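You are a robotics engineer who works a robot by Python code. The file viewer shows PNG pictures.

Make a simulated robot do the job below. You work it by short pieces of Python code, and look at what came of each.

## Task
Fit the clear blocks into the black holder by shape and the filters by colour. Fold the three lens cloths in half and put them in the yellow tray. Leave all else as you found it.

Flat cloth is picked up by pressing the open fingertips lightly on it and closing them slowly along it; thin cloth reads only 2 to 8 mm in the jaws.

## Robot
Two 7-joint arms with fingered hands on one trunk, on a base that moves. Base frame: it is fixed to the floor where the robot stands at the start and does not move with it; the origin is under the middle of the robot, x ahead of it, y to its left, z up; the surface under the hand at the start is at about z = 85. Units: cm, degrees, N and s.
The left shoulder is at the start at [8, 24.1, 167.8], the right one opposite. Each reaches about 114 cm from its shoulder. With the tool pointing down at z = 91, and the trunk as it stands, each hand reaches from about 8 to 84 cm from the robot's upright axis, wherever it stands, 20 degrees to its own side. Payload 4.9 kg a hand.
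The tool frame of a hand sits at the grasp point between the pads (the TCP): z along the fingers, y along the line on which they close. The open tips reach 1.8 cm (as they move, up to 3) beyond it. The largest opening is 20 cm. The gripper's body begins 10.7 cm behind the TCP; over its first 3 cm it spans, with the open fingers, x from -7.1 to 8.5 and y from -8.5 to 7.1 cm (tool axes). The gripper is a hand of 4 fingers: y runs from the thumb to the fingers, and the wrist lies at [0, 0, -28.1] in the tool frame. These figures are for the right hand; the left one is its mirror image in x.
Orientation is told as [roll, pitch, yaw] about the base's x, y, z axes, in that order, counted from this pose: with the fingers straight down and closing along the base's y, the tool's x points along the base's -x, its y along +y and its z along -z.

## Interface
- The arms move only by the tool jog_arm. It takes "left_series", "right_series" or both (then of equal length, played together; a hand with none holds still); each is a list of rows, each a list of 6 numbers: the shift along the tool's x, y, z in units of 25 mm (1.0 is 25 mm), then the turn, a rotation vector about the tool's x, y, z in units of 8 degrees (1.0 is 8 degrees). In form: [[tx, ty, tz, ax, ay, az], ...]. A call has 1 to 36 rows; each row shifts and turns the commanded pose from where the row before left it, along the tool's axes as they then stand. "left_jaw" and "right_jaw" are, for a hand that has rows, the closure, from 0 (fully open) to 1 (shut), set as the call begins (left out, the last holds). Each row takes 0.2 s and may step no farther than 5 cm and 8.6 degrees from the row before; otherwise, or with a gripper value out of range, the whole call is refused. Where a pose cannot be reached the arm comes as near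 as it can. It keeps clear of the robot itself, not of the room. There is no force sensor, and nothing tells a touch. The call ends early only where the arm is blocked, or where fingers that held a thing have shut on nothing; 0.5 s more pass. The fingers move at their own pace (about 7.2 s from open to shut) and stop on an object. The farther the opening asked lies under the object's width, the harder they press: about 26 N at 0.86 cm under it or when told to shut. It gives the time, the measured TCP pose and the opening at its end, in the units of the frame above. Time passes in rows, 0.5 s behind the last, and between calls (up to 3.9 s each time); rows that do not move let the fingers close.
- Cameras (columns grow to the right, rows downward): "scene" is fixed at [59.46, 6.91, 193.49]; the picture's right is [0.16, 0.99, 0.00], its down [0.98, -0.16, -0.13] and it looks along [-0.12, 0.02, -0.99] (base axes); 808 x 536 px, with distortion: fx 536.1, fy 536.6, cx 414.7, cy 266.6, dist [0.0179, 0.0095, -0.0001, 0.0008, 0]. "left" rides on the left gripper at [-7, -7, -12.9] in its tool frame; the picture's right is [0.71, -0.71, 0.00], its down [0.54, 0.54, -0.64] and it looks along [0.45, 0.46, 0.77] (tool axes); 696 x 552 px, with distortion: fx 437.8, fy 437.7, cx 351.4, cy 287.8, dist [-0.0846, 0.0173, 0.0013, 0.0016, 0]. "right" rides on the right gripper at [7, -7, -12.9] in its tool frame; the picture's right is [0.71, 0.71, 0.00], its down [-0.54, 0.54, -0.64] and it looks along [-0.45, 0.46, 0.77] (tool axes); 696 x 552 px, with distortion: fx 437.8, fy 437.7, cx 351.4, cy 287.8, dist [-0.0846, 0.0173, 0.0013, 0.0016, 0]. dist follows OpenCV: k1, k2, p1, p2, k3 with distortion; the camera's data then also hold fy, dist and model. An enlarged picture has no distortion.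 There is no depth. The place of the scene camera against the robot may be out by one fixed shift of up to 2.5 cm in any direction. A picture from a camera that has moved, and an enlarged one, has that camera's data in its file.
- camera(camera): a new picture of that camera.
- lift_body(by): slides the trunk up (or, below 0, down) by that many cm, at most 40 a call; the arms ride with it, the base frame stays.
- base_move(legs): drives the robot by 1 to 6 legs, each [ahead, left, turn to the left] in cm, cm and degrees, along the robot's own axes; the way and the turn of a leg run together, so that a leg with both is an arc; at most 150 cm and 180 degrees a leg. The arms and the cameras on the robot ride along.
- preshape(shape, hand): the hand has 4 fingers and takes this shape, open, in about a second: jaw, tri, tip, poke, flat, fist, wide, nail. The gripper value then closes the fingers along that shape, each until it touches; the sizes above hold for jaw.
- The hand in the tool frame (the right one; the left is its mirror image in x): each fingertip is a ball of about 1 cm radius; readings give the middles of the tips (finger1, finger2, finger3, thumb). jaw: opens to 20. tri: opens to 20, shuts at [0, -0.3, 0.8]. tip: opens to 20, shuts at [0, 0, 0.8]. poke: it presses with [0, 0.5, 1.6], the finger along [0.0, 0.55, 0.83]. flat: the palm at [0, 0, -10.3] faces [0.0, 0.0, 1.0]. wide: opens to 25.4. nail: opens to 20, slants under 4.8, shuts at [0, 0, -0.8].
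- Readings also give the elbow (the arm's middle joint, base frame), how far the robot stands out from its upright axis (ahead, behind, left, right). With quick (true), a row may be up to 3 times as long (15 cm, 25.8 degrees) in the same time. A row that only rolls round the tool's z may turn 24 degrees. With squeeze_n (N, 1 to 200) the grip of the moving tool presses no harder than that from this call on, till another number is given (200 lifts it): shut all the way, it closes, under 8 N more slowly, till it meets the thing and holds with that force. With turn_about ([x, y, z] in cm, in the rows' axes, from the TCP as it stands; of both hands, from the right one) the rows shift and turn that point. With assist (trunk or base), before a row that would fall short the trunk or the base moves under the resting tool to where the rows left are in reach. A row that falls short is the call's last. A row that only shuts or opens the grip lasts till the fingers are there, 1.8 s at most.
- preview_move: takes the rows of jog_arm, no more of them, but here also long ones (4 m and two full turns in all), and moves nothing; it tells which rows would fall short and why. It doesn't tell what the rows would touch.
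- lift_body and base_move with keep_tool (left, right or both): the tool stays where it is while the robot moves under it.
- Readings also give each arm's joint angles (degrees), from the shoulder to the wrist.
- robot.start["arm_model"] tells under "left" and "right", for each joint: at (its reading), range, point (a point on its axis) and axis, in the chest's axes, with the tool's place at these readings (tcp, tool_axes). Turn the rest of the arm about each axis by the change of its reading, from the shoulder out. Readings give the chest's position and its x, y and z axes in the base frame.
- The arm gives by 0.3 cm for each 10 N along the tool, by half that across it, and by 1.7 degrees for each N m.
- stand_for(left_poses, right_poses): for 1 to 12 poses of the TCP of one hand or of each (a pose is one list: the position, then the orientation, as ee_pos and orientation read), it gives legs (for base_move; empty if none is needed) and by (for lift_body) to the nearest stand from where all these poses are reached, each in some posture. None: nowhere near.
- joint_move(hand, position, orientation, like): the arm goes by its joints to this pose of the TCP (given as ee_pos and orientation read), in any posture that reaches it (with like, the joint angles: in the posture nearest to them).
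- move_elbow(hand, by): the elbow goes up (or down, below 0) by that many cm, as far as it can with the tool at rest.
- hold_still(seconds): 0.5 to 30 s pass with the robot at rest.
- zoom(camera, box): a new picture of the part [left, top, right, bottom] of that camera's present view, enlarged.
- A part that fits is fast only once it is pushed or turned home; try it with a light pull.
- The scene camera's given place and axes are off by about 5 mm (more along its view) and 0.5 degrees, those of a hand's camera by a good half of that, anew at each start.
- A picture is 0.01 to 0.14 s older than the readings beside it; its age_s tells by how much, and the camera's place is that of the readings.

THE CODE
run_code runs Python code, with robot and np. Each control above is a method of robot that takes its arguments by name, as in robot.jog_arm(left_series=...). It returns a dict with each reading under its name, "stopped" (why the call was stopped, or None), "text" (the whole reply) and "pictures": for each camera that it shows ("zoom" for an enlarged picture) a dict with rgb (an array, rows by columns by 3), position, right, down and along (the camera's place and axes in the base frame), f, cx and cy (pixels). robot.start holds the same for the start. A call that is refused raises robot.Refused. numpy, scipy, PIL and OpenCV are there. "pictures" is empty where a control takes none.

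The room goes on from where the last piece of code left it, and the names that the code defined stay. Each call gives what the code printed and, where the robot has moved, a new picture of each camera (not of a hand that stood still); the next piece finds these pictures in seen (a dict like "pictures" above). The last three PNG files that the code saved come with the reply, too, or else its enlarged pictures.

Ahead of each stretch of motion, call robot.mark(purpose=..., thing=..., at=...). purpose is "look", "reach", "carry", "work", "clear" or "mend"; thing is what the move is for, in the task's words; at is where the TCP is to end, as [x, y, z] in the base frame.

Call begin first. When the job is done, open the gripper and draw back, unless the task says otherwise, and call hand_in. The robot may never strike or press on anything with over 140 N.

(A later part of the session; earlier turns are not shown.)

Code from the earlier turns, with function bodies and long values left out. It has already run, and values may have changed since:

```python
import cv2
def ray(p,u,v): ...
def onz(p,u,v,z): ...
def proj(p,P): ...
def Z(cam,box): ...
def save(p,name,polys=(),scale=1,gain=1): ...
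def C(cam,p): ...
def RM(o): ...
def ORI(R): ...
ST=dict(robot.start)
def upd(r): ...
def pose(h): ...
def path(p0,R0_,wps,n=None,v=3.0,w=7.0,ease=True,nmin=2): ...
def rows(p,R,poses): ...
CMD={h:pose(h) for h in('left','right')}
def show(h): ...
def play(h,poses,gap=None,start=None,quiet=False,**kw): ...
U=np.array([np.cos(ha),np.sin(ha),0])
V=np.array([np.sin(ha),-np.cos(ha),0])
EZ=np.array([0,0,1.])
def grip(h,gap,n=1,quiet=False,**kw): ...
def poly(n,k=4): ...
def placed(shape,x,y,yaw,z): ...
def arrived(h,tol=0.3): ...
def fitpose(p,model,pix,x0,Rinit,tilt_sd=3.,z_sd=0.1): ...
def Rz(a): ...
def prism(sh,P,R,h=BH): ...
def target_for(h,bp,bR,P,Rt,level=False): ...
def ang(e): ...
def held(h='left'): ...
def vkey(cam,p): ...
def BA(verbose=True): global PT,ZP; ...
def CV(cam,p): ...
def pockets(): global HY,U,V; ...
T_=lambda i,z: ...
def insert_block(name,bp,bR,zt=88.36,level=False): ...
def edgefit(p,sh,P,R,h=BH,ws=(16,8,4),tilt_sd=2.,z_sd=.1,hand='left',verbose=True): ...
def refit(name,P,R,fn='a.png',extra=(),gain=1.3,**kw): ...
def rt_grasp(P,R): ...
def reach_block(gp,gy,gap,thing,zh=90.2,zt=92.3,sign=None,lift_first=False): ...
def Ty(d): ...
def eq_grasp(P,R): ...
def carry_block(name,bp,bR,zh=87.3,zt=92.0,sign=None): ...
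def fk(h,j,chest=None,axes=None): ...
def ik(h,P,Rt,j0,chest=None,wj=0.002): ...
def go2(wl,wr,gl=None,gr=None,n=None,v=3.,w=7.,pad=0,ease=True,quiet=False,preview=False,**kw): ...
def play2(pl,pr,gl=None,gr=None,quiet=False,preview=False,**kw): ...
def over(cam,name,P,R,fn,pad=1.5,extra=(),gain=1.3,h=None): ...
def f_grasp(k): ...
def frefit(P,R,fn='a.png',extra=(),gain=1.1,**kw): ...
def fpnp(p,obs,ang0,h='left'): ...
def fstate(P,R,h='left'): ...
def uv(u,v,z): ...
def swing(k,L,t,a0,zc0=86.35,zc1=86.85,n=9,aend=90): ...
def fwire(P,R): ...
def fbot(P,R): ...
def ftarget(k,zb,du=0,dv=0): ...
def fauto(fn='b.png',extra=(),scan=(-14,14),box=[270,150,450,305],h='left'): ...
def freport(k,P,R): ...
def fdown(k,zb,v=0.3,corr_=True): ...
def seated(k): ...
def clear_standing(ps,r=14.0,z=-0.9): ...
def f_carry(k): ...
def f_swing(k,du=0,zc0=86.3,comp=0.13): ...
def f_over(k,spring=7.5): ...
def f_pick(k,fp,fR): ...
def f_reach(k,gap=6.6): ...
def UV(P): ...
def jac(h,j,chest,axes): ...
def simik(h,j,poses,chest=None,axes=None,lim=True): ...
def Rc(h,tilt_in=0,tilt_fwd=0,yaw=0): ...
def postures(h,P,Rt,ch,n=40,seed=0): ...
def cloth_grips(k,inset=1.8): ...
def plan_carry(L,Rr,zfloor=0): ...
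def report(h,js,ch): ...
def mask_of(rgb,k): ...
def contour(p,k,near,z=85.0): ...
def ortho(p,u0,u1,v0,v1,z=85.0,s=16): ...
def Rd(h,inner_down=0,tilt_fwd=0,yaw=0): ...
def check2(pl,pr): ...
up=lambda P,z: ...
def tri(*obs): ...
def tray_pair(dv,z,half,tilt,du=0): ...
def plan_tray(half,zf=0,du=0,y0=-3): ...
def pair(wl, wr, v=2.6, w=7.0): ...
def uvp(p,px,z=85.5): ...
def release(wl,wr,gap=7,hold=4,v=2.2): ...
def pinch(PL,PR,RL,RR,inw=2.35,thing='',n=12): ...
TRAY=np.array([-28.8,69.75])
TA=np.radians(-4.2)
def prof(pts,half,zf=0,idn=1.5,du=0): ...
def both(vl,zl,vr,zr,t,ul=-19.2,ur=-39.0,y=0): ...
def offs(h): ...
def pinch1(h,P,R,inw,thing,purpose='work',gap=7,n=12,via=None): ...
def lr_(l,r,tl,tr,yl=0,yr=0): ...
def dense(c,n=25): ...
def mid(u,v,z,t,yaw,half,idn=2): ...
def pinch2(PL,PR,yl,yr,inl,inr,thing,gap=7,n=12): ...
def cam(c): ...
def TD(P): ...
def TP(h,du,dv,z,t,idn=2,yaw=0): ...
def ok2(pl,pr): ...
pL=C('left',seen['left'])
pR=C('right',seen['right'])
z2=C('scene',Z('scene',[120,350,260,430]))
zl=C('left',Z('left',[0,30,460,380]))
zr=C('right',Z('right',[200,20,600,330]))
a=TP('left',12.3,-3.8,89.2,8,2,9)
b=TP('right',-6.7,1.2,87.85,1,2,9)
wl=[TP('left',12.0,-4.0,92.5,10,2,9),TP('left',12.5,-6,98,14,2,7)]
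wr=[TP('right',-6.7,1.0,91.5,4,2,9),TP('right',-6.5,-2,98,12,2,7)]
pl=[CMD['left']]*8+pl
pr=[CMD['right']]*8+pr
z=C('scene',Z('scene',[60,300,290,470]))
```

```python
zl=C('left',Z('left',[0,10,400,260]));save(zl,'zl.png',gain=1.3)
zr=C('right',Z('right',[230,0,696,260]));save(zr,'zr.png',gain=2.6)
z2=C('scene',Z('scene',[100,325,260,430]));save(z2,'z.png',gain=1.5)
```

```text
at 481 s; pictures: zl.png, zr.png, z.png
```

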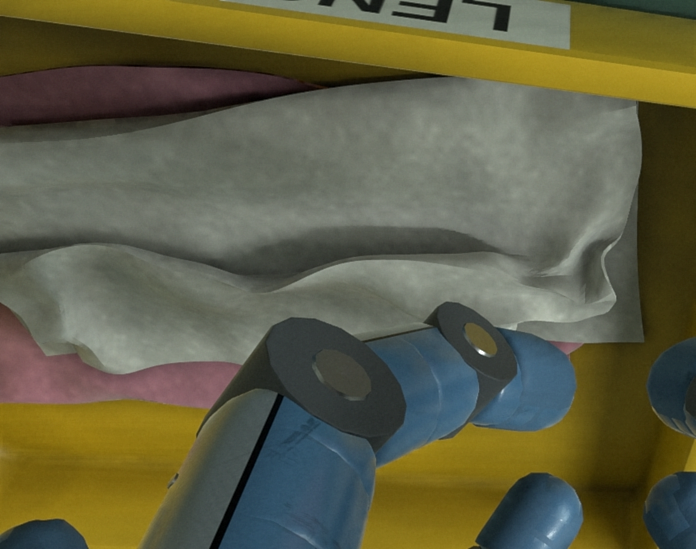

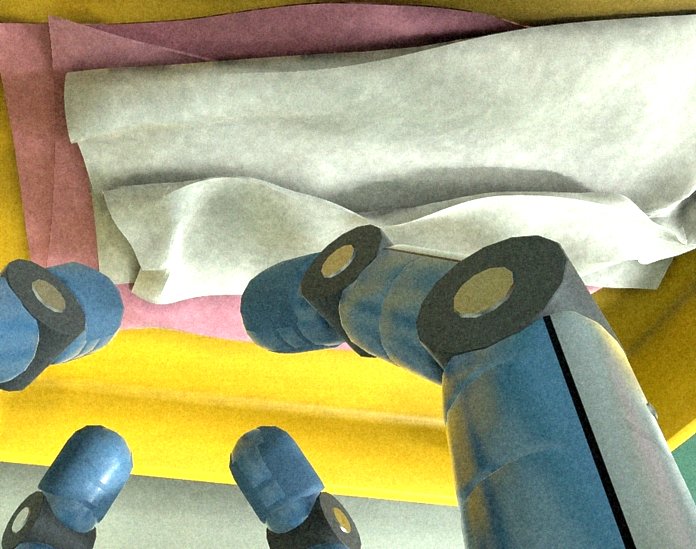

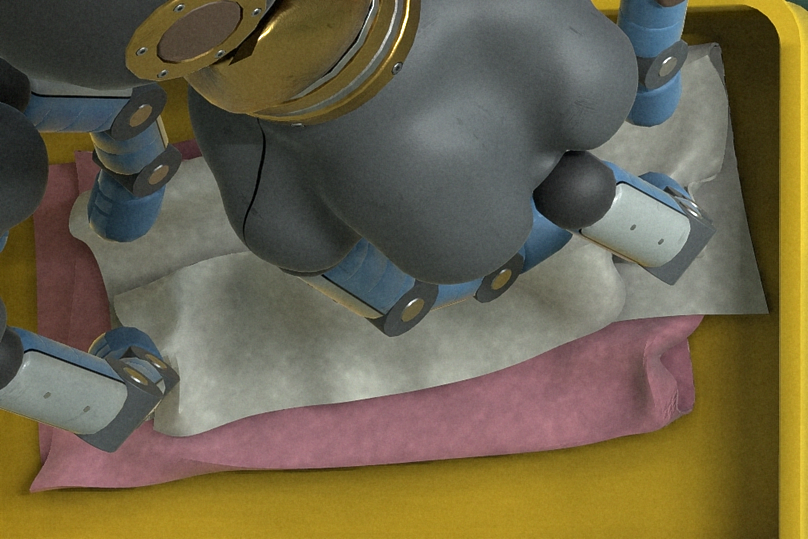

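```python
def T3(*o):
    X,e=tri(*o);return TD(X),round(float(X[2]),2),[list(x) for x in e]
print('BL',T3((z2,768,313),(zl,644,342)),T3((z2,768,313),(zr,657,289)))
print('TL',TD(uvp(z2,(660,287),86.5)),T3((z2,660,287),(zl,517,328)),T3((z2,660,287),(zr,598,287)))
print('TRa',T3((zr,133,292),(zl,47,355)),'TRb',T3((zr,165,302),(zl,115,373)))
print('ridge',T3((zr,235,177),(zl,105,243)),T3((zr,520,192),(zl,400,260)),T3((zr,380,225),(zl,265,292)))
print('BR',TD(uvp(zr,(102,283),86)),'crR',TD(uvp(zr,(66,72),86.4)),'crL',TD(uvp(z2,(720,44),86.3)))
print('pink',[TD(uvp(z2,p,85.6)) for p in [(30,491),(693,412),(33,165)]],[TD(uvp(zr,p,85.6)) for p in [(0,23),(50,17)]])
```

```text
BL (array([14.9,  0.5]), 85.61, [[np.float64(1.0), np.float64(-0.6)], [np.float64(-0.8), np.float64(0.5)]]) (array([14.8,  0.6]), 85.47, [[np.float64(0.0), np.float64(-0.0)], [np.float64(-0.0), np.float64(0.0)]])
TL [11.  -0.7] (array([10.2, -0.4]), 85.98, [[np.float64(-16.8), np.float64(7.1)], [np.float64(14.8), np.float64(-6.6)]]) (array([11. , -0.4]), 86.94, [[np.float64(-3.9), np.float64(7.1)], [np.float64(6.4), np.float64(-5.5)]])
TRa (array([-8.4,  2.5]), 87.2, [[np.float64(-0.3), np.float64(-4.9)], [np.float64(1.6), np.float64(5.3)]]) TRb (array([-7. ,  3.9]), 86.25, [[np.float64(0.0), np.float64(0.2)], [np.float64(-0.1), np.float64(-0.3)]])
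ridge (array([-4.9, -2.2]), 85.94, [[np.float64(0.0), np.float64(0.5)], [np.float64(-0.2), np.float64(-0.5)]]) (array([ 5.5, -3.5]), 86.92, [[np.float64(-0.3), np.float64(3.7)], [np.float64(-0.9), np.float64(-3.9)]]) (array([ 0.7, -1.9]), 87.38, [[np.float64(-0.0), np.float64(0.9)], [np.float64(-0.3), np.float64(-0.9)]])
BR [-9.9  3.5] crR [-11.2  -5.3] crL [13.2 -9.8]
pink [array([-13.3,   6.1]), array([11.9,  4.2]), array([-13.6,  -6.2])] [array([-13.4,  -6.2]), array([-11.8,  -6.6])]
at 481 s; pictures: none, as the robot has not moved
```

```python
robot.mark(purpose='reach',thing='white lens cloth',at=[float(x) for x in TP('left',10.7,-1.8,90,10,2,28)[0]])
r=upd(robot.preshape(shape='poke',hand='left'));show('left')
print(r['text'][:900])
```

```text
left t 482.1 pos [58.7, -28.38, 98.17] ori [8.7, 11.1, -133.2] gap 0.0 | cmd [ 58.61 -28.21  98.  ] [   8.63   11.25 -133.47] 
  j [-40.5, 33.4, -17.5, 69.1, -3.3, -94.8, 11.2] elbow [28.4, 5.1, 121.7] tips [[-3.24, 0.08, -3.33], [-0.07, 3.29, -3.58], [3.22, 0.12, -3.48], [-0.04, -0.03, 0.83]] stopped None
t: 482.1
left_ee_pos: [58.7, -28.38, 98.17]
left_orientation: [8.7, 11.1, -133.2]
left_finger_gap: 0.0
left_shape: poke
left_fingertips: [[-3.24, 0.08, -3.33], [-0.07, 3.29, -3.58], [3.22, 0.12, -3.48], [-0.04, -0.03, 0.83]]
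left_joint angles: [-40.5, 33.4, -17.5, 69.1, -3.3, -94.8, 11.2]
left_elbow: [28.4, 5.1, 121.7]
right_ee_pos: [60.41, -47.52, 97.91]
right_orientation: [7.2, -10.0, -45.2]
right_finger_gap: 5.04
right_shape: jaw
right_fingertips: [[3.45, 0.08, 0.79], [-0.01, 3.51, 0.78], [-3.46, 0.01, 0.92], [-0.02, -3.54, 0.78]]
right_joint angles: [6.8, 10.1, 21.7, 103.3, 0.3, -100.9, -73.8]
right_elbow: [19.4, -26.9, 113.5]
trunk travel left (down, up): [-58.6, 25.4]
robot x, y, heading: [-0.37, -0.01, -0.0]
stands out: [66.0, 30.0, 35.0, 55.0]
chest position: [0.54, -0.3, 156.85]
chest axes: [[1.0, 0.002, -0.0035], [-0.002, 1.0, 0.0023], [0.0035, -0.0022, 1.0]]
at 482 s; pictures: scene, left
```

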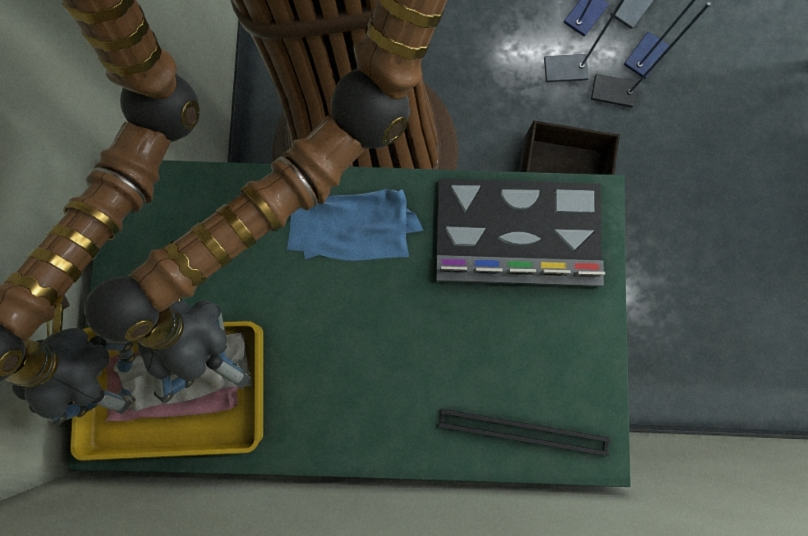

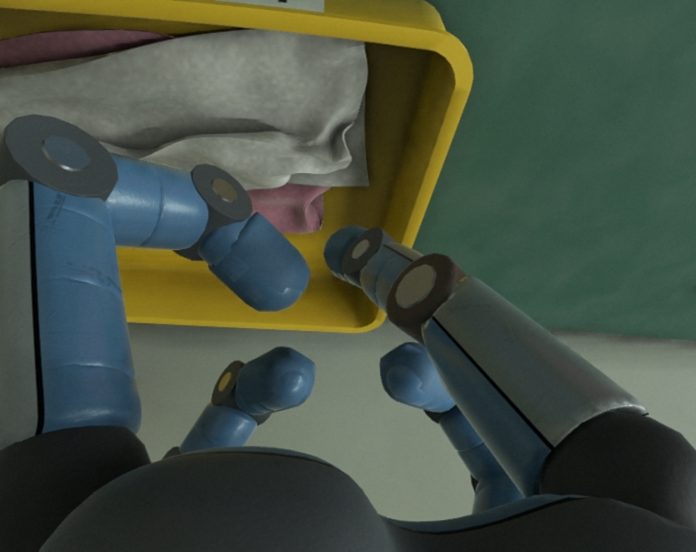

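```python
pL=C('left',seen['left']);P_,R_=pose('left')
def inplane(px,ax,val):
    o,d=ray(pL,*px);o=R_.T@(o-P_);d=R_.T@d;t=(val-o[ax])/d[ax];return np.round(o+t*d,2)
print('finger big',inplane((63,153),1,-1.2),'mid',inplane((222,190),1,-1.05))
print('thumb big',inplane((416,285),0,-1.2),'mid',inplane((364,244),0,-1.05))
print('left base knuckle?',inplane((80,440),1,0))
```

```text
finger big [-8.91 -1.2  -5.51] mid [-5.85 -1.05 -2.76]
thumb big [-1.2  -3.55 -4.92] mid [-1.05 -1.74 -1.09]
left base knuckle? [-5.97  0.   -9.76]
at 482 s; pictures: none, as the robot has not moved
```

```python
def spheres_poke():
    S=[]
    for d in ([1,0],[-1,0],[0,1]):
        ch=[(8.9,-5.5,1.45),(5.85,-2.76,1.3),(3.25,-3.4,1.05)]
        for a,b in zip(ch,ch[1:]):
            for t in np.linspace(0,1,5):
                q=np.array(a)*(1-t)+np.array(b)*t;S.append([d[0]*q[0],d[1]*q[0],q[1],q[2]])
    ch=[(-3.55,-4.9,1.45),(-1.74,-1.1,1.3),(0,.83,1.0)]
    for a,b in zip(ch,ch[1:]):
        for t in np.linspace(0,1,5):
            q=np.array(a)*(1-t)+np.array(b)*t;S.append([0,q[0],q[1],q[2]])
    return np.array(S)
def tray_clear(P,R,S,sh=(0.2,0)):
    X=P+S[:,:3]@R.T;a_=np.array([np.cos(TA),np.sin(TA)]);n_=np.array([-a_[1],a_[0]])
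    q=np.c_[X@U,X@V]-TRAY;du=np.abs(q@a_-sh[0]);dv=np.abs(q@n_-sh[1]);z=X[:,2];out=[]
    for c,f,o in((du,15.0,dv),(dv,10.8,du)):
        prof_=np.r_[np.linspace([f,85.1],[f+1.25,90],25),np.linspace([f+1.25,90],[f+2.6,90],8)]
        out.append(np.min(np.hypot(c[:,None]-prof_[:,0],z[:,None]-prof_[:,1]),axis=1)-S[:,3])
    return np.round([out[0].min(),out[1].min(),(z-S[:,3])[:-3].min()],2)
SP=spheres_poke()
def tipat(du,dv,zc,t,idn,yaw):
    P,R=TP('left',du,dv,zc,t,idn,yaw);return (P-R@np.array([0,0,.83]),R)
for t,idn,yaw in [(10,2,7),(14,4,14),(16,6,14),(16,6,25),(12,8,25),(20,6,20)]:
    a=tipat(10.8,-1.7,86.85,t,idn,yaw);b=tipat(13.7,-0.9,86.5,t,idn,yaw)
    print(t,idn,yaw,tray_clear(*a,SP),tray_clear(*b,SP),report('left',simik('left',ST['left_joint angles'],path(*CMD['left'],[a,b])),np.array(ST['chest position'])))
zl=C('left',Z('left',[200,90,420,260]));save(zl,'zl.png',gain=1.3)
z2=C('scene',Z('scene',[190,330,270,410]));save(z2,'z.png',gain=1.5)
```

```text
10 2 7 [ 0.47  2.87 86.92] [-0.36  3.5  86.57] j3 -17..-15 j4min 28 j6min -91 j7 8..11 elbowU 4..9 elbow r min 29 zmin 123 wristU min -21
14 4 14 [ 0.67  3.33 86.87] [ 0.02  4.02 86.52] j3 -17..-16 j4min 23 j6min -92 j7 13..21 elbowU 3..9 elbow r min 29 zmin 123 wristU min -22
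16 6 14 [ 0.97  3.18 86.85] [ 0.2   3.87 86.5 ] j3 -17..-16 j4min 14 j6min -92 j7 13..24 elbowU 0..9 elbow r min 29 zmin 123 wristU min -24
16 6 25 [ 0.82  4.72 86.85] [ 0.23  5.4  86.5 ] j3 -17..-4 j4min 14 j6min -92 j7 15..33 elbowU -0..9 elbow r min 29 zmin 123 wristU min -25
12 8 25 [ 0.74  5.21 86.96] [ 0.16  4.75 86.61] j3 -17..1 j4min 11 j6min -92 j7 14..30 elbowU 0..9 elbow r min 29 zmin 123 wristU min -24
20 6 20 [ 1.09  3.73 86.75] [ 0.39  4.42 86.4 ] j3 -17..-15 j4min 15 j6min -92 j7 14..32 elbowU -0..9 elbow r min 29 zmin 123 wristU min -25
at 482 s; pictures: zl.png, z.png
```

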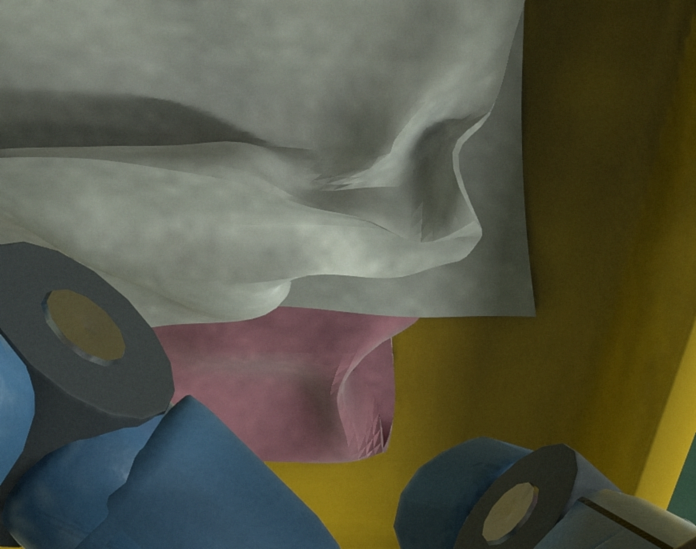

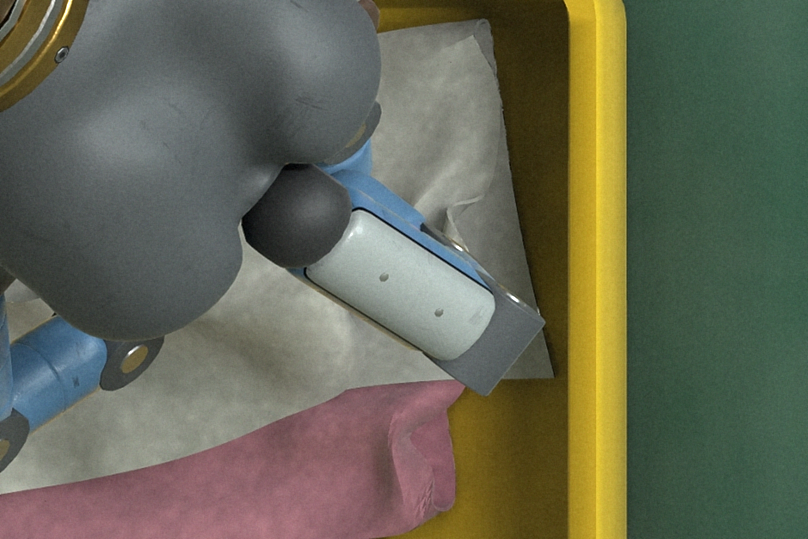

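```python
for px in [(481,235),(458,150),(420,242),(290,280),(288,300),(535,316)]: print(px,[TD(uvp(zl,px,zz)) for zz in (85.6,86.3,87.0,87.7)])
print(T3((zl,458,150),(z2,448,210)))
zr=C('right',Z('right',[560,90,696,220]));save(zr,'zr.png',gain=2.6)
for zz in (86.3,87,87.7): print(proj(zr,onz(zl,481,235,zz)),proj(z2,onz(zl,481,235,zz)))
```

```text
(481, 235) [array([13.4, -1.5]), array([13.3, -2. ]), array([13.2, -2.6]), array([13.2, -3.1])]
(458, 150) [array([12.7, -3.4]), array([12.6, -3.9]), array([12.6, -4.4]), array([12.5, -4.8])]
(420, 242) [array([12.2, -1.2]), array([12.1, -1.7]), array([12.1, -2.3]), array([12. , -2.8])]
(290, 280) [array([9.6, 0.1]), array([ 9.6, -0.5]), array([ 9.6, -1.1]), array([ 9.6, -1.6])]
(288, 300) [array([9.5, 0.6]), array([9.6, 0. ]), array([ 9.6, -0.6]), array([ 9.6, -1.1])]
(535, 316) [array([14.9,  0.5]), array([14.8, -0.1]), array([14.6, -0.7]), array([14.5, -1.3])]
(array([12.4, -4.5]), 87.32, [[np.float64(-6.2), np.float64(4.1)], [np.float64(4.1), np.float64(-2.7)]])
[[622.3  280.44]] [[494.59 290.75]]
[[668.33 276.97]] [[483.62 273.76]]
[[717.79 273.24]] [[472.51 256.56]]
at 482 s; pictures: zr.png
```

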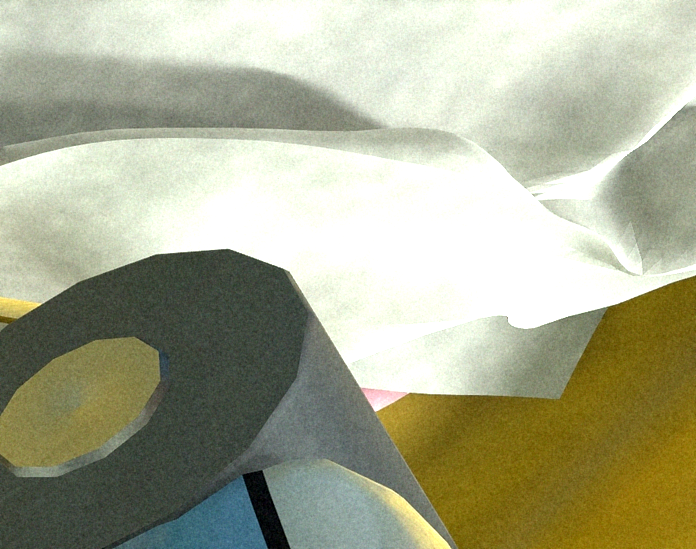

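```python
of=offs('left');print(of)
A=[tipat(10.9,-4.5,91.5,14,4,13),tipat(10.9,-4.4,88.2,14,4,14)]
B=[tipat(10.9,-4.3,87.0,14,4,14)]
Cc=[tipat(12.6,-3.0,86.85,14,4,14),tipat(13.3,-0.6,86.65,14,4,14)]
D=[tipat(13.2,-0.3,88.5,14,4,14),tipat(12.5,-2,94,14,3,12)]
fix=lambda W:[(p-np.array([of[0],of[1],.15]),R) for p,R in W]
ps1=path(*CMD['left'],fix(A+B),v=1.8)
ps2=path(*ps1[-1],fix(Cc),v=.6)
ps3=path(*ps2[-1],fix(D),v=1.8)
ps=ps1+ps2+ps3;print(len(ps1),len(ps2),len(ps3),np.min([tray_clear(p+np.array([of[0],of[1],.15]),R,SP) for p,R in ps],axis=0))
t=robot.preview_move(left_series=rows(*CMD['left'],ps).tolist())['text'];print(t[:300])
if 'every row is in reach' in t:
    robot.mark(purpose='work',thing='white lens cloth',at=[float(x) for x in ps2[-1][0]])
    r=play('left',ps)
    zl=C('left',Z('left',[150,60,470,310]));save(zl,'zl.png',gain=1.3)
    z=C('scene',Z('scene',[60,300,290,470]));save(z,'z.png',gain=1.4)
```

```text
[ 0.09 -0.17  0.17]
8 10 7 [ 0.11  0.93 86.67]
every row is in reach
left fingertips at the last pose, as now bent (base frame): [[59.6, -31.4, 97.5], [64.0, -31.1, 98.8], [63.6, -26.6, 99.0], [62.6, -28.7, 94.1]]
left t 487.6 pos [62.41, -28.72, 94.85] ori [7.7, 12.1, -128.2] gap 0.0 | cmd [ 62.3  -28.57  94.65] [   7.94   11.94 -128.36] 
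  j [-41.4, 39.2, -16.2, 54.3, -3.6, -88.0, 15.4] elbow [30.7, 2.6, 124.7] tips [[-3.38, 0.03, -3.85], [-0.04, 3.31, -3.97], [3.4, -0.06, -3.89], [-0.04, -0.03, 0.83]] stopped None
at 488 s; pictures: scene, left, zl.png, z.png
```

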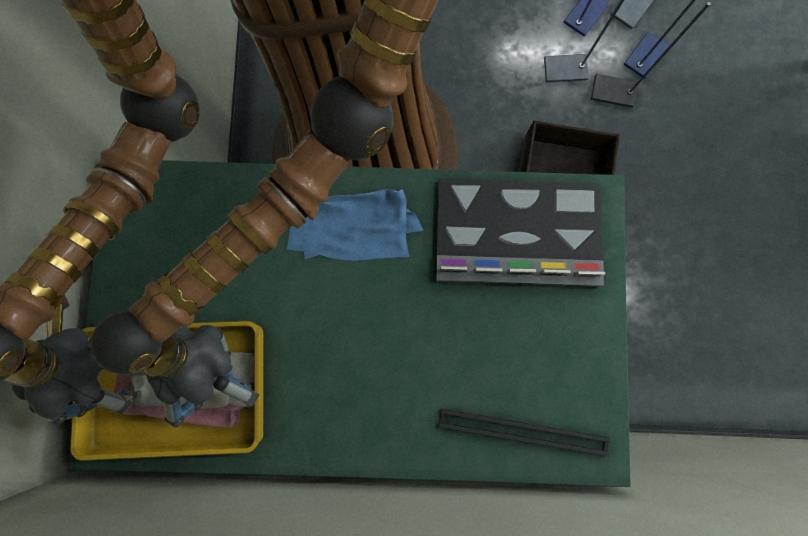

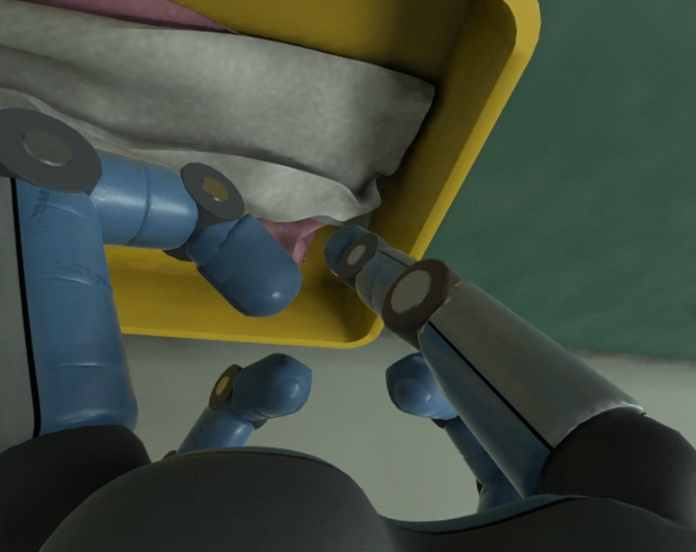

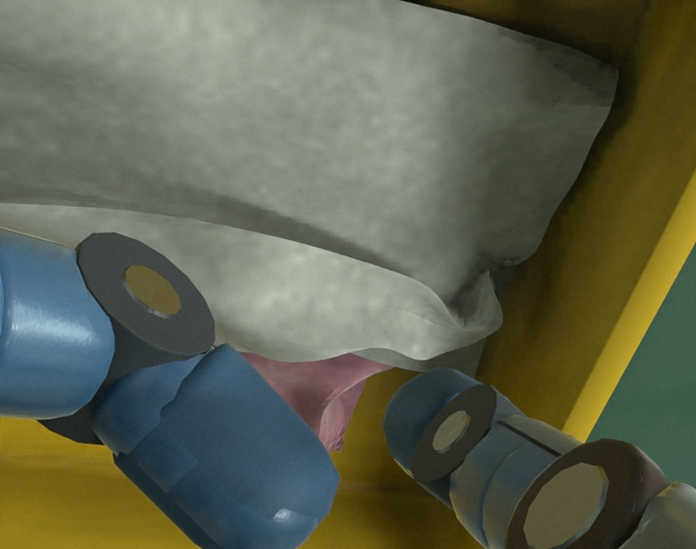

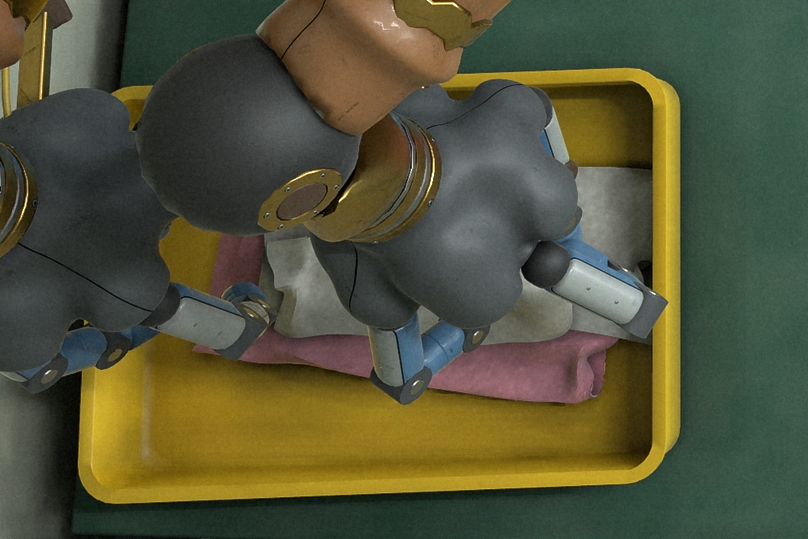

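```python
zb=C('scene',Z('scene',[275,170,440,280]));save(zb,'zb.png',gain=1.5)
for px in [(618,68),(500,325),(425,360),(478,375)]: print(px,[TD(uvp(zl,px,zz)) for zz in (85.6,86.3,87.0)])
zr=C('right',Z('right',[230,0,696,260]));save(zr,'zr.png',gain=2.2)
```

```text
(618, 68) [array([16.4, -5.4]), array([16.1, -5.8]), array([15.9, -6.1])]
(500, 325) [array([15.9,  2.5]), array([15.7,  1.9]), array([15.4,  1.3])]
(425, 360) [array([14. ,  4.3]), array([13.9,  3.6]), array([13.7,  2.9])]
(478, 375) [array([15.8,  4.6]), array([15.6,  3.9]), array([15.3,  3.3])]
at 488 s; pictures: zb.png, zr.png
```

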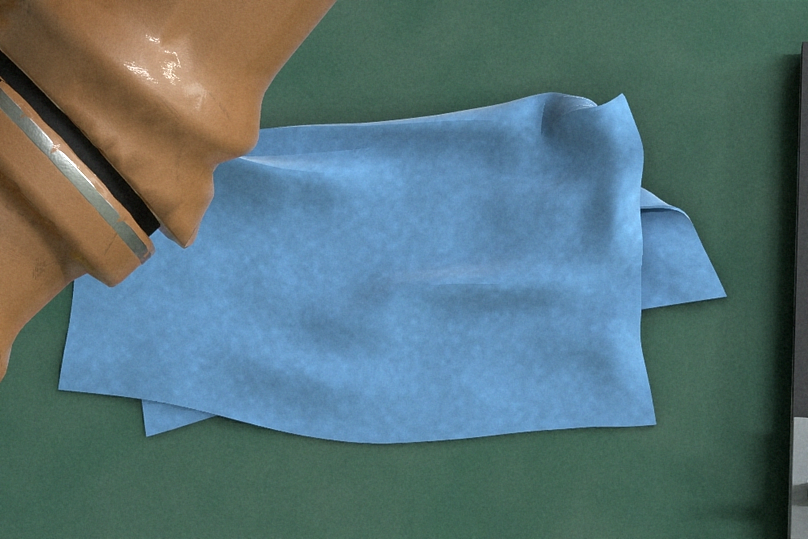

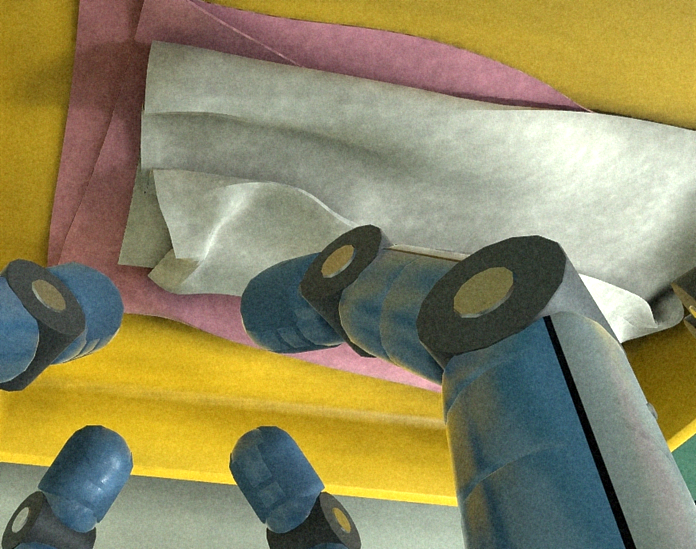

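```python
for n_,px in dict(TL=(655,425),TR=(59,389),BL=(726,296),BR=(147,436),crL=(624,94),bEdge=(642,309),bEdge2=(215,415),brS=(142,400)).items(): print(n_,uvp(zb,px,85.1))
wl=[(uv(-10,62,99),Rd('left',2,12,8)),(uv(0,54,100),Rd('left',0,10,2))]
wr=[(uv(-31,62,100),Rd('right',2,12,6)),(uv(-25,50,100),Rd('right',2,10,2))]
pl,pr=pair(wl,wr,v=3.0);check2(pl,pr)
if ok2(pl,pr):
    robot.mark(purpose='reach',thing='blue lens cloth',at=[float(x) for x in wl[-1][0]])
    r=play2(pl,pr,gr=7)
    r=upd(robot.preshape(shape='jaw',hand='left'));show('left')
    z=C('scene',Z('scene',[60,300,290,470]));save(z,'z.png',gain=1.4)
```

```text
TL [15.8  42.62]
TR [-9.02 41.91]
BL [18.58 37.07]
BR [-5.25 43.77]
crL [14.01 28.54]
bEdge [15.09 37.74]
bEdge2 [-2.48 42.79]
brS [-5.55 42.26]
left j3 -17..-16 j4min 57 j6min -106 j7 -13..13 elbowU 9..20 elbow r min 26 zmin 114 wristU min -19
right j3 14..21 j4min 104 j6min -107 j7 -72..-47 elbowU -25..-23 elbow r min 26 zmin 112 wristU min -35
left t 490.2 pos [53.11, -10.26, 100.24] ori [7.2, 7.1, -143.1] gap 0.0 | cmd [ 53.05 -10.08 100.  ] [   7.11    7.05 -143.32] 
  j [-25.9, 12.2, -16.5, 103.9, -2.3, -107.0, -12.2] elbow [19.4, 17.3, 113.9] tips [[-3.38, 0.03, -3.85], [-0.04, 3.31, -3.97], [3.4, -0.06, -3.89], [-0.04, -0.03, 0.83]] stopped None
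right t 490.2 pos [44.42, -33.86, 99.86] ori [5.7, -8.5, -54.3] gap 7.0 | cmd [ 44.45 -33.9  100.  ] [  5.71  -8.46 -54.36] 
  j [-3.7, -13.8, 15.2, 130.6, 2.0, -107.0, -46.1] elbow [1.3, -25.6, 112.4] tips [[4.57, 0.02, 0.85], [0.01, 4.51, 0.85], [-4.51, 0.11, 0.85], [-0.03, -4.53, 0.79]] stopped None
left t 491.1 pos [53.08, -10.26, 100.25] ori [7.1, 7.1, -143.1] gap 18.83 | cmd [ 53.05 -10.08 100.  ] [   7.11    7.05 -143.32] 
  j [-25.9, 12.2, -16.5, 103.9, -2.3, -107.1, -12.2] elbow [19.5, 17.3, 113.9] tips [[-10.48, -0.04, 0.94], [-0.01, 10.42, 0.89], [10.41, 0.04, 0.89], [0.04, -10.81, 0.94]] stopped None
at 491 s; pictures: scene, right, left, z.png
```

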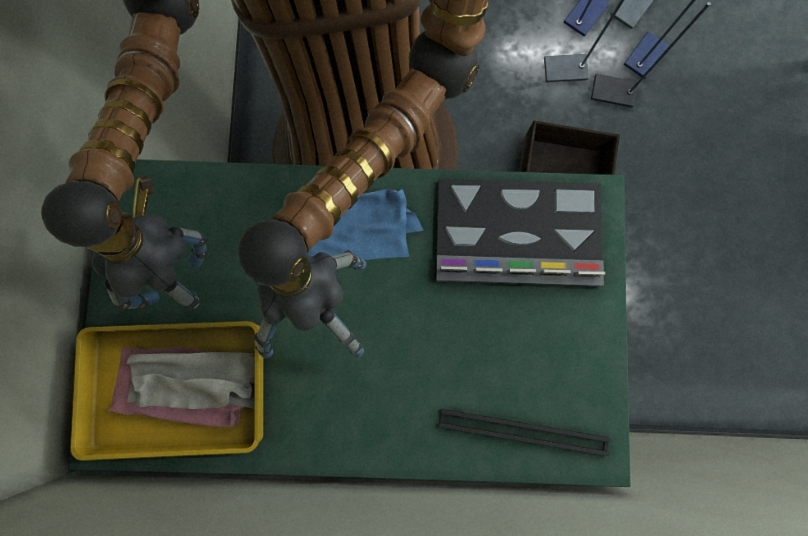

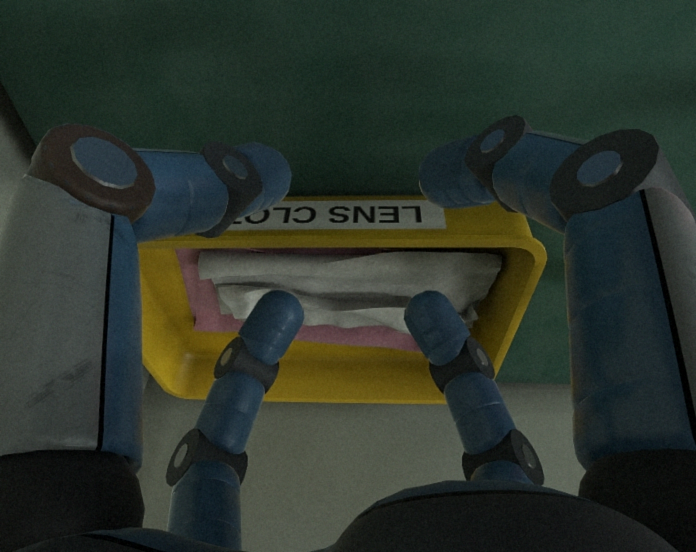

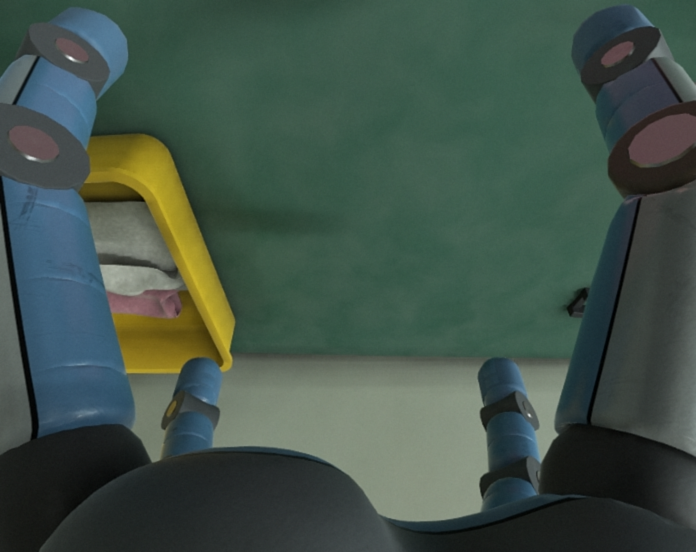

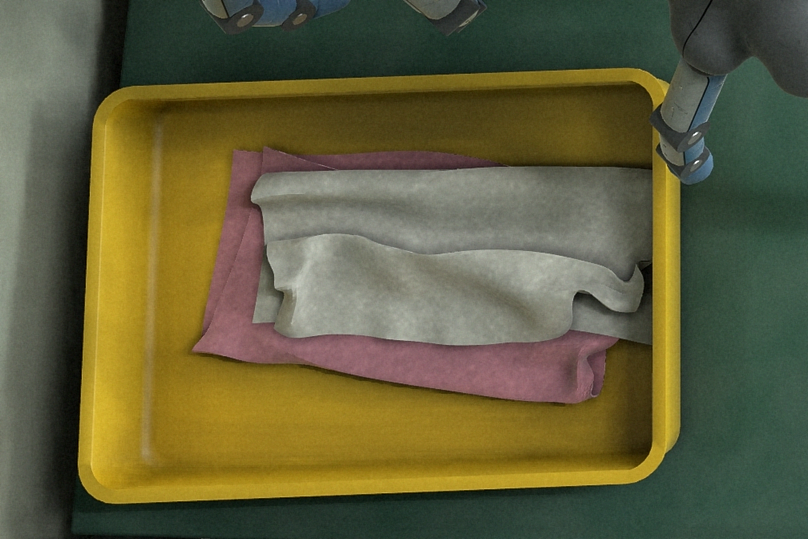

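```python
p0=C('scene',robot.start['pictures']['scene']);save(p0,'p0.png',scale=1.5)
poly=[(263,173),(400,169),(520,166),(652,169),(672,170),(668,345),(572,330),(540,341),(460,346),(350,334),(295,338),(274,323),(252,322),(263,250),(251,197)]
Q=np.array([TD(uvp(z,p,86.2)) for p in poly]);print(Q.tolist())
area=lambda Q:abs(np.sum(Q[:,0]*np.roll(Q[:,1],1)-Q[:,1]*np.roll(Q[:,0],1)))/2
print(area(Q),cv2.contourArea(cv2.convexHull(Q.astype(np.float32))))
```

```text
[[-8.6, -6.5], [-0.1, -6.4], [7.3, -6.3], [15.4, -5.8], [16.7, -5.7], [16.4, 4.9], [10.5, 3.7], [8.6, 4.3], [3.7, 4.4], [-3.0, 3.4], [-6.4, 3.5], [-7.7, 2.6], [-9.0, 2.5], [-8.5, -1.8], [-9.3, -5.1]]
258.725 268.5950079868735
at 491 s; pictures: p0.png
```

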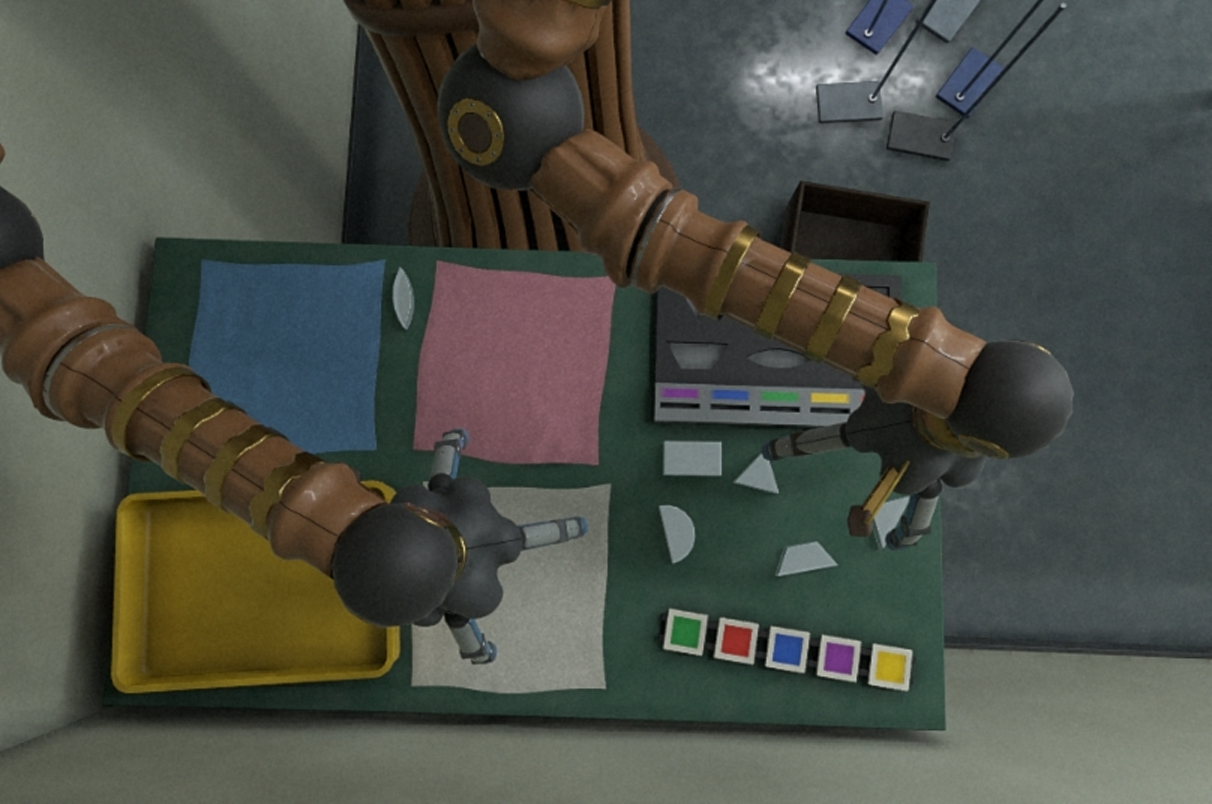

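```python
for n_,c in dict(pink=[(437,262),(615,278),(598,465),(413,449)],white=[(611,484),(605,689),(412,685)],blue=[(202,261),(386,260),(377,449)]).items():
    q=np.array([uvp(p0,(a/1.5-.17,b/1.5-.17),85.0) for a,b in c]);print(n_,q.tolist(),np.linalg.norm(np.diff(q,axis=0),axis=1))
zr=C('right',Z('right',[150,220,540,380]));save(zr,'zr.png',gain=2.2)
z2=C('scene',Z('scene',[105,335,265,440]));save(z2,'z.png',gain=1.5)
```

```text
pink [[-9.18, 26.16], [15.5, 27.61], [14.09, 53.42], [-10.8, 52.08]] [24.72 25.85 24.93]
white [[15.92, 55.89], [16.03, 82.18], [-8.87, 82.45]] [26.29 24.9 ]
blue [[-41.42, 27.17], [-16.23, 26.12], [-15.61, 52.24]] [25.21 26.13]
at 491 s; pictures: zr.png, z.png
```

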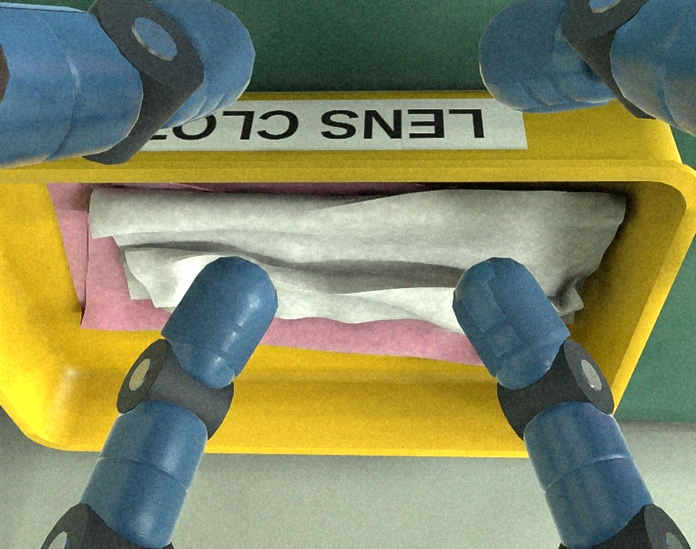

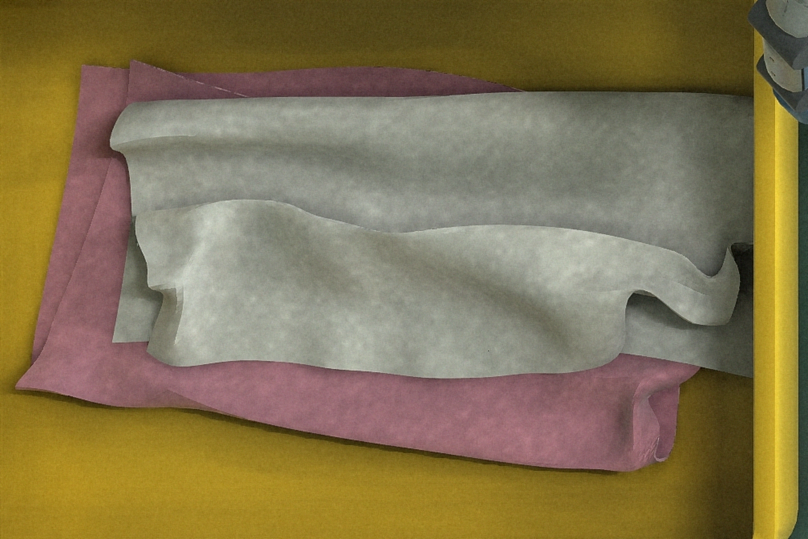

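```python
for dz in (0,3,5,7,9):
    out=[]
    for W in [TP('left',9.5,1.0,88,2,2,0),TP('left',9.5,-13,93,8,2,0),TP('left',10,2,89,6,2,0)]:
        ps_=[(p+dz*EZ,R) for p,R in path(*CMD['left'],[W])]
        q=simik('left',ST['left_joint angles'],ps_);out.append(report('left',q[-1:],np.array(ST['chest position'])))
    print(dz,*out,sep='\n   ')
# ridge front in the scene zoom and right camera
for px in [(136,212),(200,205),(260,200),(330,217),(400,233),(480,226),(560,229),(640,243),(700,272)]: print(px,TD(uvp(z2,px,87.0)))
print('top edge',[TD(uvp(z2,px,86.2)).tolist() for px in [(148,350),(180,366),(280,361),(440,378),(590,371),(625,345),(632,292),(700,324),(735,300)]])
pR=C('right',seen['right']);pL=C('left',seen['left'])
def inpl(p,h,px,ax,val):
    P_,R_=pose(h);o,d=ray(p,*px);o=R_.T@(o-P_);d=R_.T@d;t=(val-o[ax])/d[ax];return np.round(o+t*d,2)
print('gap7',inpl(pR,'right',(601,166),1,-1.2),inpl(pR,'right',(497,141),1,-1.05),inpl(pR,'right',(105,162),0,1.2),inpl(pR,'right',(235,163),0,1.05))
```

```text
0
   j3 29..29 j4min 24 j6min -70 j7 -11..-11 elbowU 2..2 elbow r min 33 zmin 132 wristU min -18
   j3 -20..-20 j4min 65 j6min -92 j7 9..9 elbowU 10..10 elbow r min 27 zmin 121 wristU min -22
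   j3 14..14 j4min 24 j6min -69 j7 -7..-7 elbowU 3..3 elbow r min 34 zmin 132 wristU min -18
3
   j3 -5..-5 j4min 15 j6min -70 j7 -5..-5 elbowU 3..3 elbow r min 36 zmin 136 wristU min -19
   j3 -19..-19 j4min 69 j6min -96 j7 8..8 elbowU 10..10 elbow r min 27 zmin 121 wristU min -22
   j3 -11..-11 j4min 13 j6min -67 j7 -3..-3 elbowU 2..2 elbow r min 36 zmin 137 wristU min -19
5
   j3 -6..-6 j4min 19 j6min -74 j7 -5..-5 elbowU 3..3 elbow r min 36 zmin 136 wristU min -20
   j3 -19..-19 j4min 72 j6min -99 j7 8..8 elbowU 10..10 elbow r min 27 zmin 121 wristU min -22
   j3 -15..-15 j4min 26 j6min -76 j7 -2..-2 elbowU 4..4 elbow r min 36 zmin 134 wristU min -20
7
   j3 -13..-13 j4min 12 j6min -73 j7 -4..-4 elbowU 2..2 elbow r min 37 zmin 139 wristU min -20
   j3 -73..-73 j4min 74 j6min -92 j7 32..32 elbowU 17..17 elbow r min 41 zmin 129 wristU min -22
   j3 -15..-15 j4min 25 j6min -77 j7 -2..-2 elbowU 4..4 elbow r min 36 zmin 135 wristU min -20
9
   j3 -25..-25 j4min 16 j6min -76 j7 -2..-2 elbowU 2..2 elbow r min 37 zmin 139 wristU min -20
   j3 -57..-57 j4min 76 j6min -100 j7 25..25 elbowU 15..15 elbow r min 37 zmin 126 wristU min -22
   j3 55..55 j4min 32 j6min -75 j7 -18..-18 elbowU -2..-2 elbow r min 32 zmin 136 wristU min -20
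(136, 212) [-7.8 -2.4]
(200, 205) [-5.4 -2.6]
(260, 200) [-3.1 -2.6]
(330, 217) [-0.4 -1.9]
(400, 233) [ 2.2 -1.2]
(480, 226) [ 5.3 -1.3]
(560, 229) [ 8.3 -1.1]
(640, 243) [11.4 -0.4]
(700, 272) [13.6  0.7]
top edge [[-7.6, 2.8], [-6.4, 3.5], [-2.6, 3.5], [3.5, 4.3], [9.2, 4.3], [10.5, 3.4], [10.8, 1.4], [13.4, 2.7], [14.7, 1.9]]
gap7 [ 7.76 -1.2  -4.76] [ 6.41 -1.05 -0.88] [ 1.2  -8.09 -5.13] [ 1.05 -5.88 -1.55]
at 491 s; pictures: none, as the robot has not moved
```

```python
def simdz(h,ps,dz):
    p,R=CMD[h];pre=[(p+EZ*dz*t,R) for t in np.linspace(0,1,6)]
    q=simik(h,ST[h+'_joint angles'],pre+[(p+dz*EZ,R) for p,R in ps]);return q[6:]
for dz in (4,6,8,10):
    W=[TP('left',9.5,0,94,6,2,0),TP('left',9.5,1.0,88,2,2,0)]
    q=simdz('left',path(*CMD['left'],W),dz);print(dz,'L',report('left',q[-1:],np.array(ST['chest position'])))
    W=[TP('left',9.5,0,94,6,2,0),TP('left',9.5,-13,94,10,2,0)]
    q=simdz('left',path(*CMD['left'],W),dz);print(dz,'L',report('left',q[-1:],np.array(ST['chest position'])))
    W=[TP('right',-9,0,94,6,2,0),TP('right',-9,0,88,0,2,0),TP('right',-9,-13,94,10,2,0)]
    q=simdz('right',path(*CMD['right'],W),dz);print(dz,'R',report('right',q[8:],np.array(ST['chest position'])))
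W=TP('left',9.5,1.0,88,2,2,0);print(robot.stand_for(left_poses=[list(map(float,np.r_[W[0],ORI(W[1])]))])['text'])
```

```text
4 L j3 8..8 j4min 22 j6min -74 j7 -7..-7 elbowU 3..3 elbow r min 35 zmin 134 wristU min -19
4 L j3 -19..-19 j4min 73 j6min -98 j7 8..8 elbowU 10..10 elbow r min 27 zmin 121 wristU min -22
4 R j3 24..27 j4min 82 j6min -105 j7 -71..-70 elbowU -24..-23 elbow r min 29 zmin 112 wristU min -38
6 L j3 48..48 j4min 22 j6min -73 j7 -14..-14 elbowU 0..0 elbow r min 34 zmin 136 wristU min -20
6 L j3 48..48 j4min 75 j6min -93 j7 -16..-16 elbowU -2..-2 elbow r min 15 zmin 123 wristU min -22
6 R j3 75..107 j4min 85 j6min -99 j7 -35..-24 elbowU -53..-45 elbow r min 52 zmin 121 wristU min -38
8 L j3 54..54 j4min 13 j6min -71 j7 -11..-11 elbowU 1..1 elbow r min 37 zmin 139 wristU min -20
8 L j3 62..62 j4min 77 j6min -91 j7 -23..-23 elbowU -6..-6 elbow r min 14 zmin 126 wristU min -22
8 R j3 75..102 j4min 86 j6min -99 j7 -31..-21 elbowU -55..-48 elbow r min 55 zmin 124 wristU min -38
10 L j3 -57..-57 j4min 23 j6min -76 j7 4..4 elbowU 5..5 elbow r min 39 zmin 138 wristU min -20
10 L j3 -63..-63 j4min 79 j6min -100 j7 29..29 elbowU 16..16 elbow r min 39 zmin 127 wristU min -22
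10 R j3 75..99 j4min 88 j6min -98 j7 -28..-17 elbowU -58..-49 elbow r min 58 zmin 126 wristU min -38
legs: [[15.0, -15.0, 0.0]]
by: -10.0
at 491 s; pictures: scene
```

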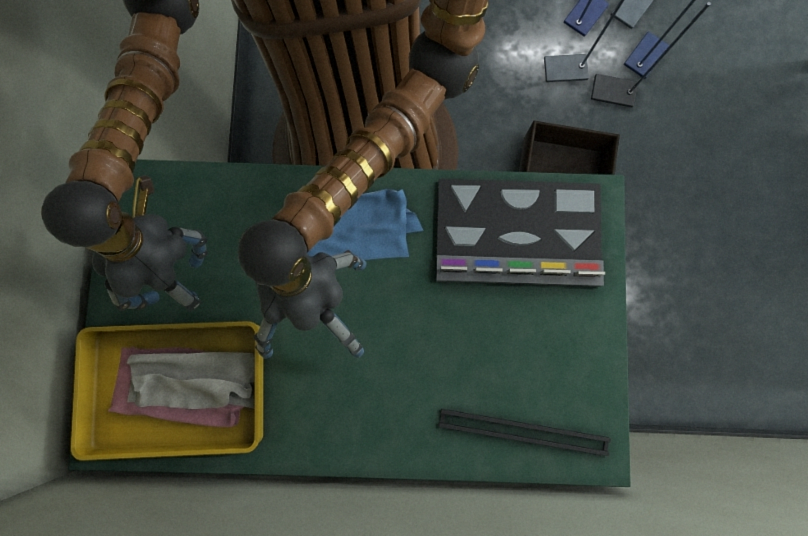

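```python
ch=np.array(ST['chest position'])
def sw(h,j):
    pts=fk(h,np.array(j,float),ch,np.eye(3))[2];return [np.round(UV(x),1) for x in pts],np.linalg.norm(pts[5]-pts[1])
j=np.array(ST['left_joint angles'],float);print(sw('left',j))
for a in (0,10,15,20,25,30,35,45):
    j[3]=a;print(a,round(sw('left',j)[1],2))
print([ (x['range']) for x in robot.start['arm_model']['left']['joints']] if 'joints' in robot.start['arm_model']['left'] else robot.start['arm_model']['left'].keys())
SH=fk('left',np.array(ST['left_joint angles'],float),ch,np.eye(3))[2][1]
def dist(W,dz=0): return round(float(np.linalg.norm(W[0]-28.1*W[1][:,2]+dz*EZ-SH)),1)
for W in [(12.3,-3.8,89.2,8,2,9),(9.3,1,88,2,2,0),(9.3,-0.3,88,3,0,0),(9.3,-0.3,88,6,-3,0),(10,2,89,8,0,0)]:
    print(W,[dist(TP('left',*W),dz) for dz in (0,4,8,12)])
```

```text
([array([ 25.1,   3. , 167.8]), array([ 25.1,   3. , 156.8]), array([ 24.3,   5.8, 143.7]), array([ 20.5,  15.8, 114. ]), array([ 13.3,  27.4, 116. ]), array([ -0.5,  48.6, 128.2]), array([ -0.5,  49.9, 121.3])], np.float64(59.58509249982286))
0 86.0
10 86.39
15 86.34
20 86.13
25 85.75
30 85.21
35 84.51
45 82.63
dict_keys(['at', 'range', 'point', 'axis', 'slides', 'tcp', 'tool_axes'])
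(12.3, -3.8, 89.2, 8, 2, 9) [83.2, 81.3, 79.6, 78.1]
(9.3, 1, 88, 2, 2, 0) [90.1, 88.3, 86.7, 85.3]
(9.3, -0.3, 88, 3, 0, 0) [88.3, 86.5, 84.9, 83.4]
(9.3, -0.3, 88, 6, -3, 0) [86.5, 84.7, 83.1, 81.6]
(10, 2, 89, 8, 0, 0) [87.5, 85.7, 84.1, 82.7]
at 491 s; pictures: none, as the robot has not moved
```

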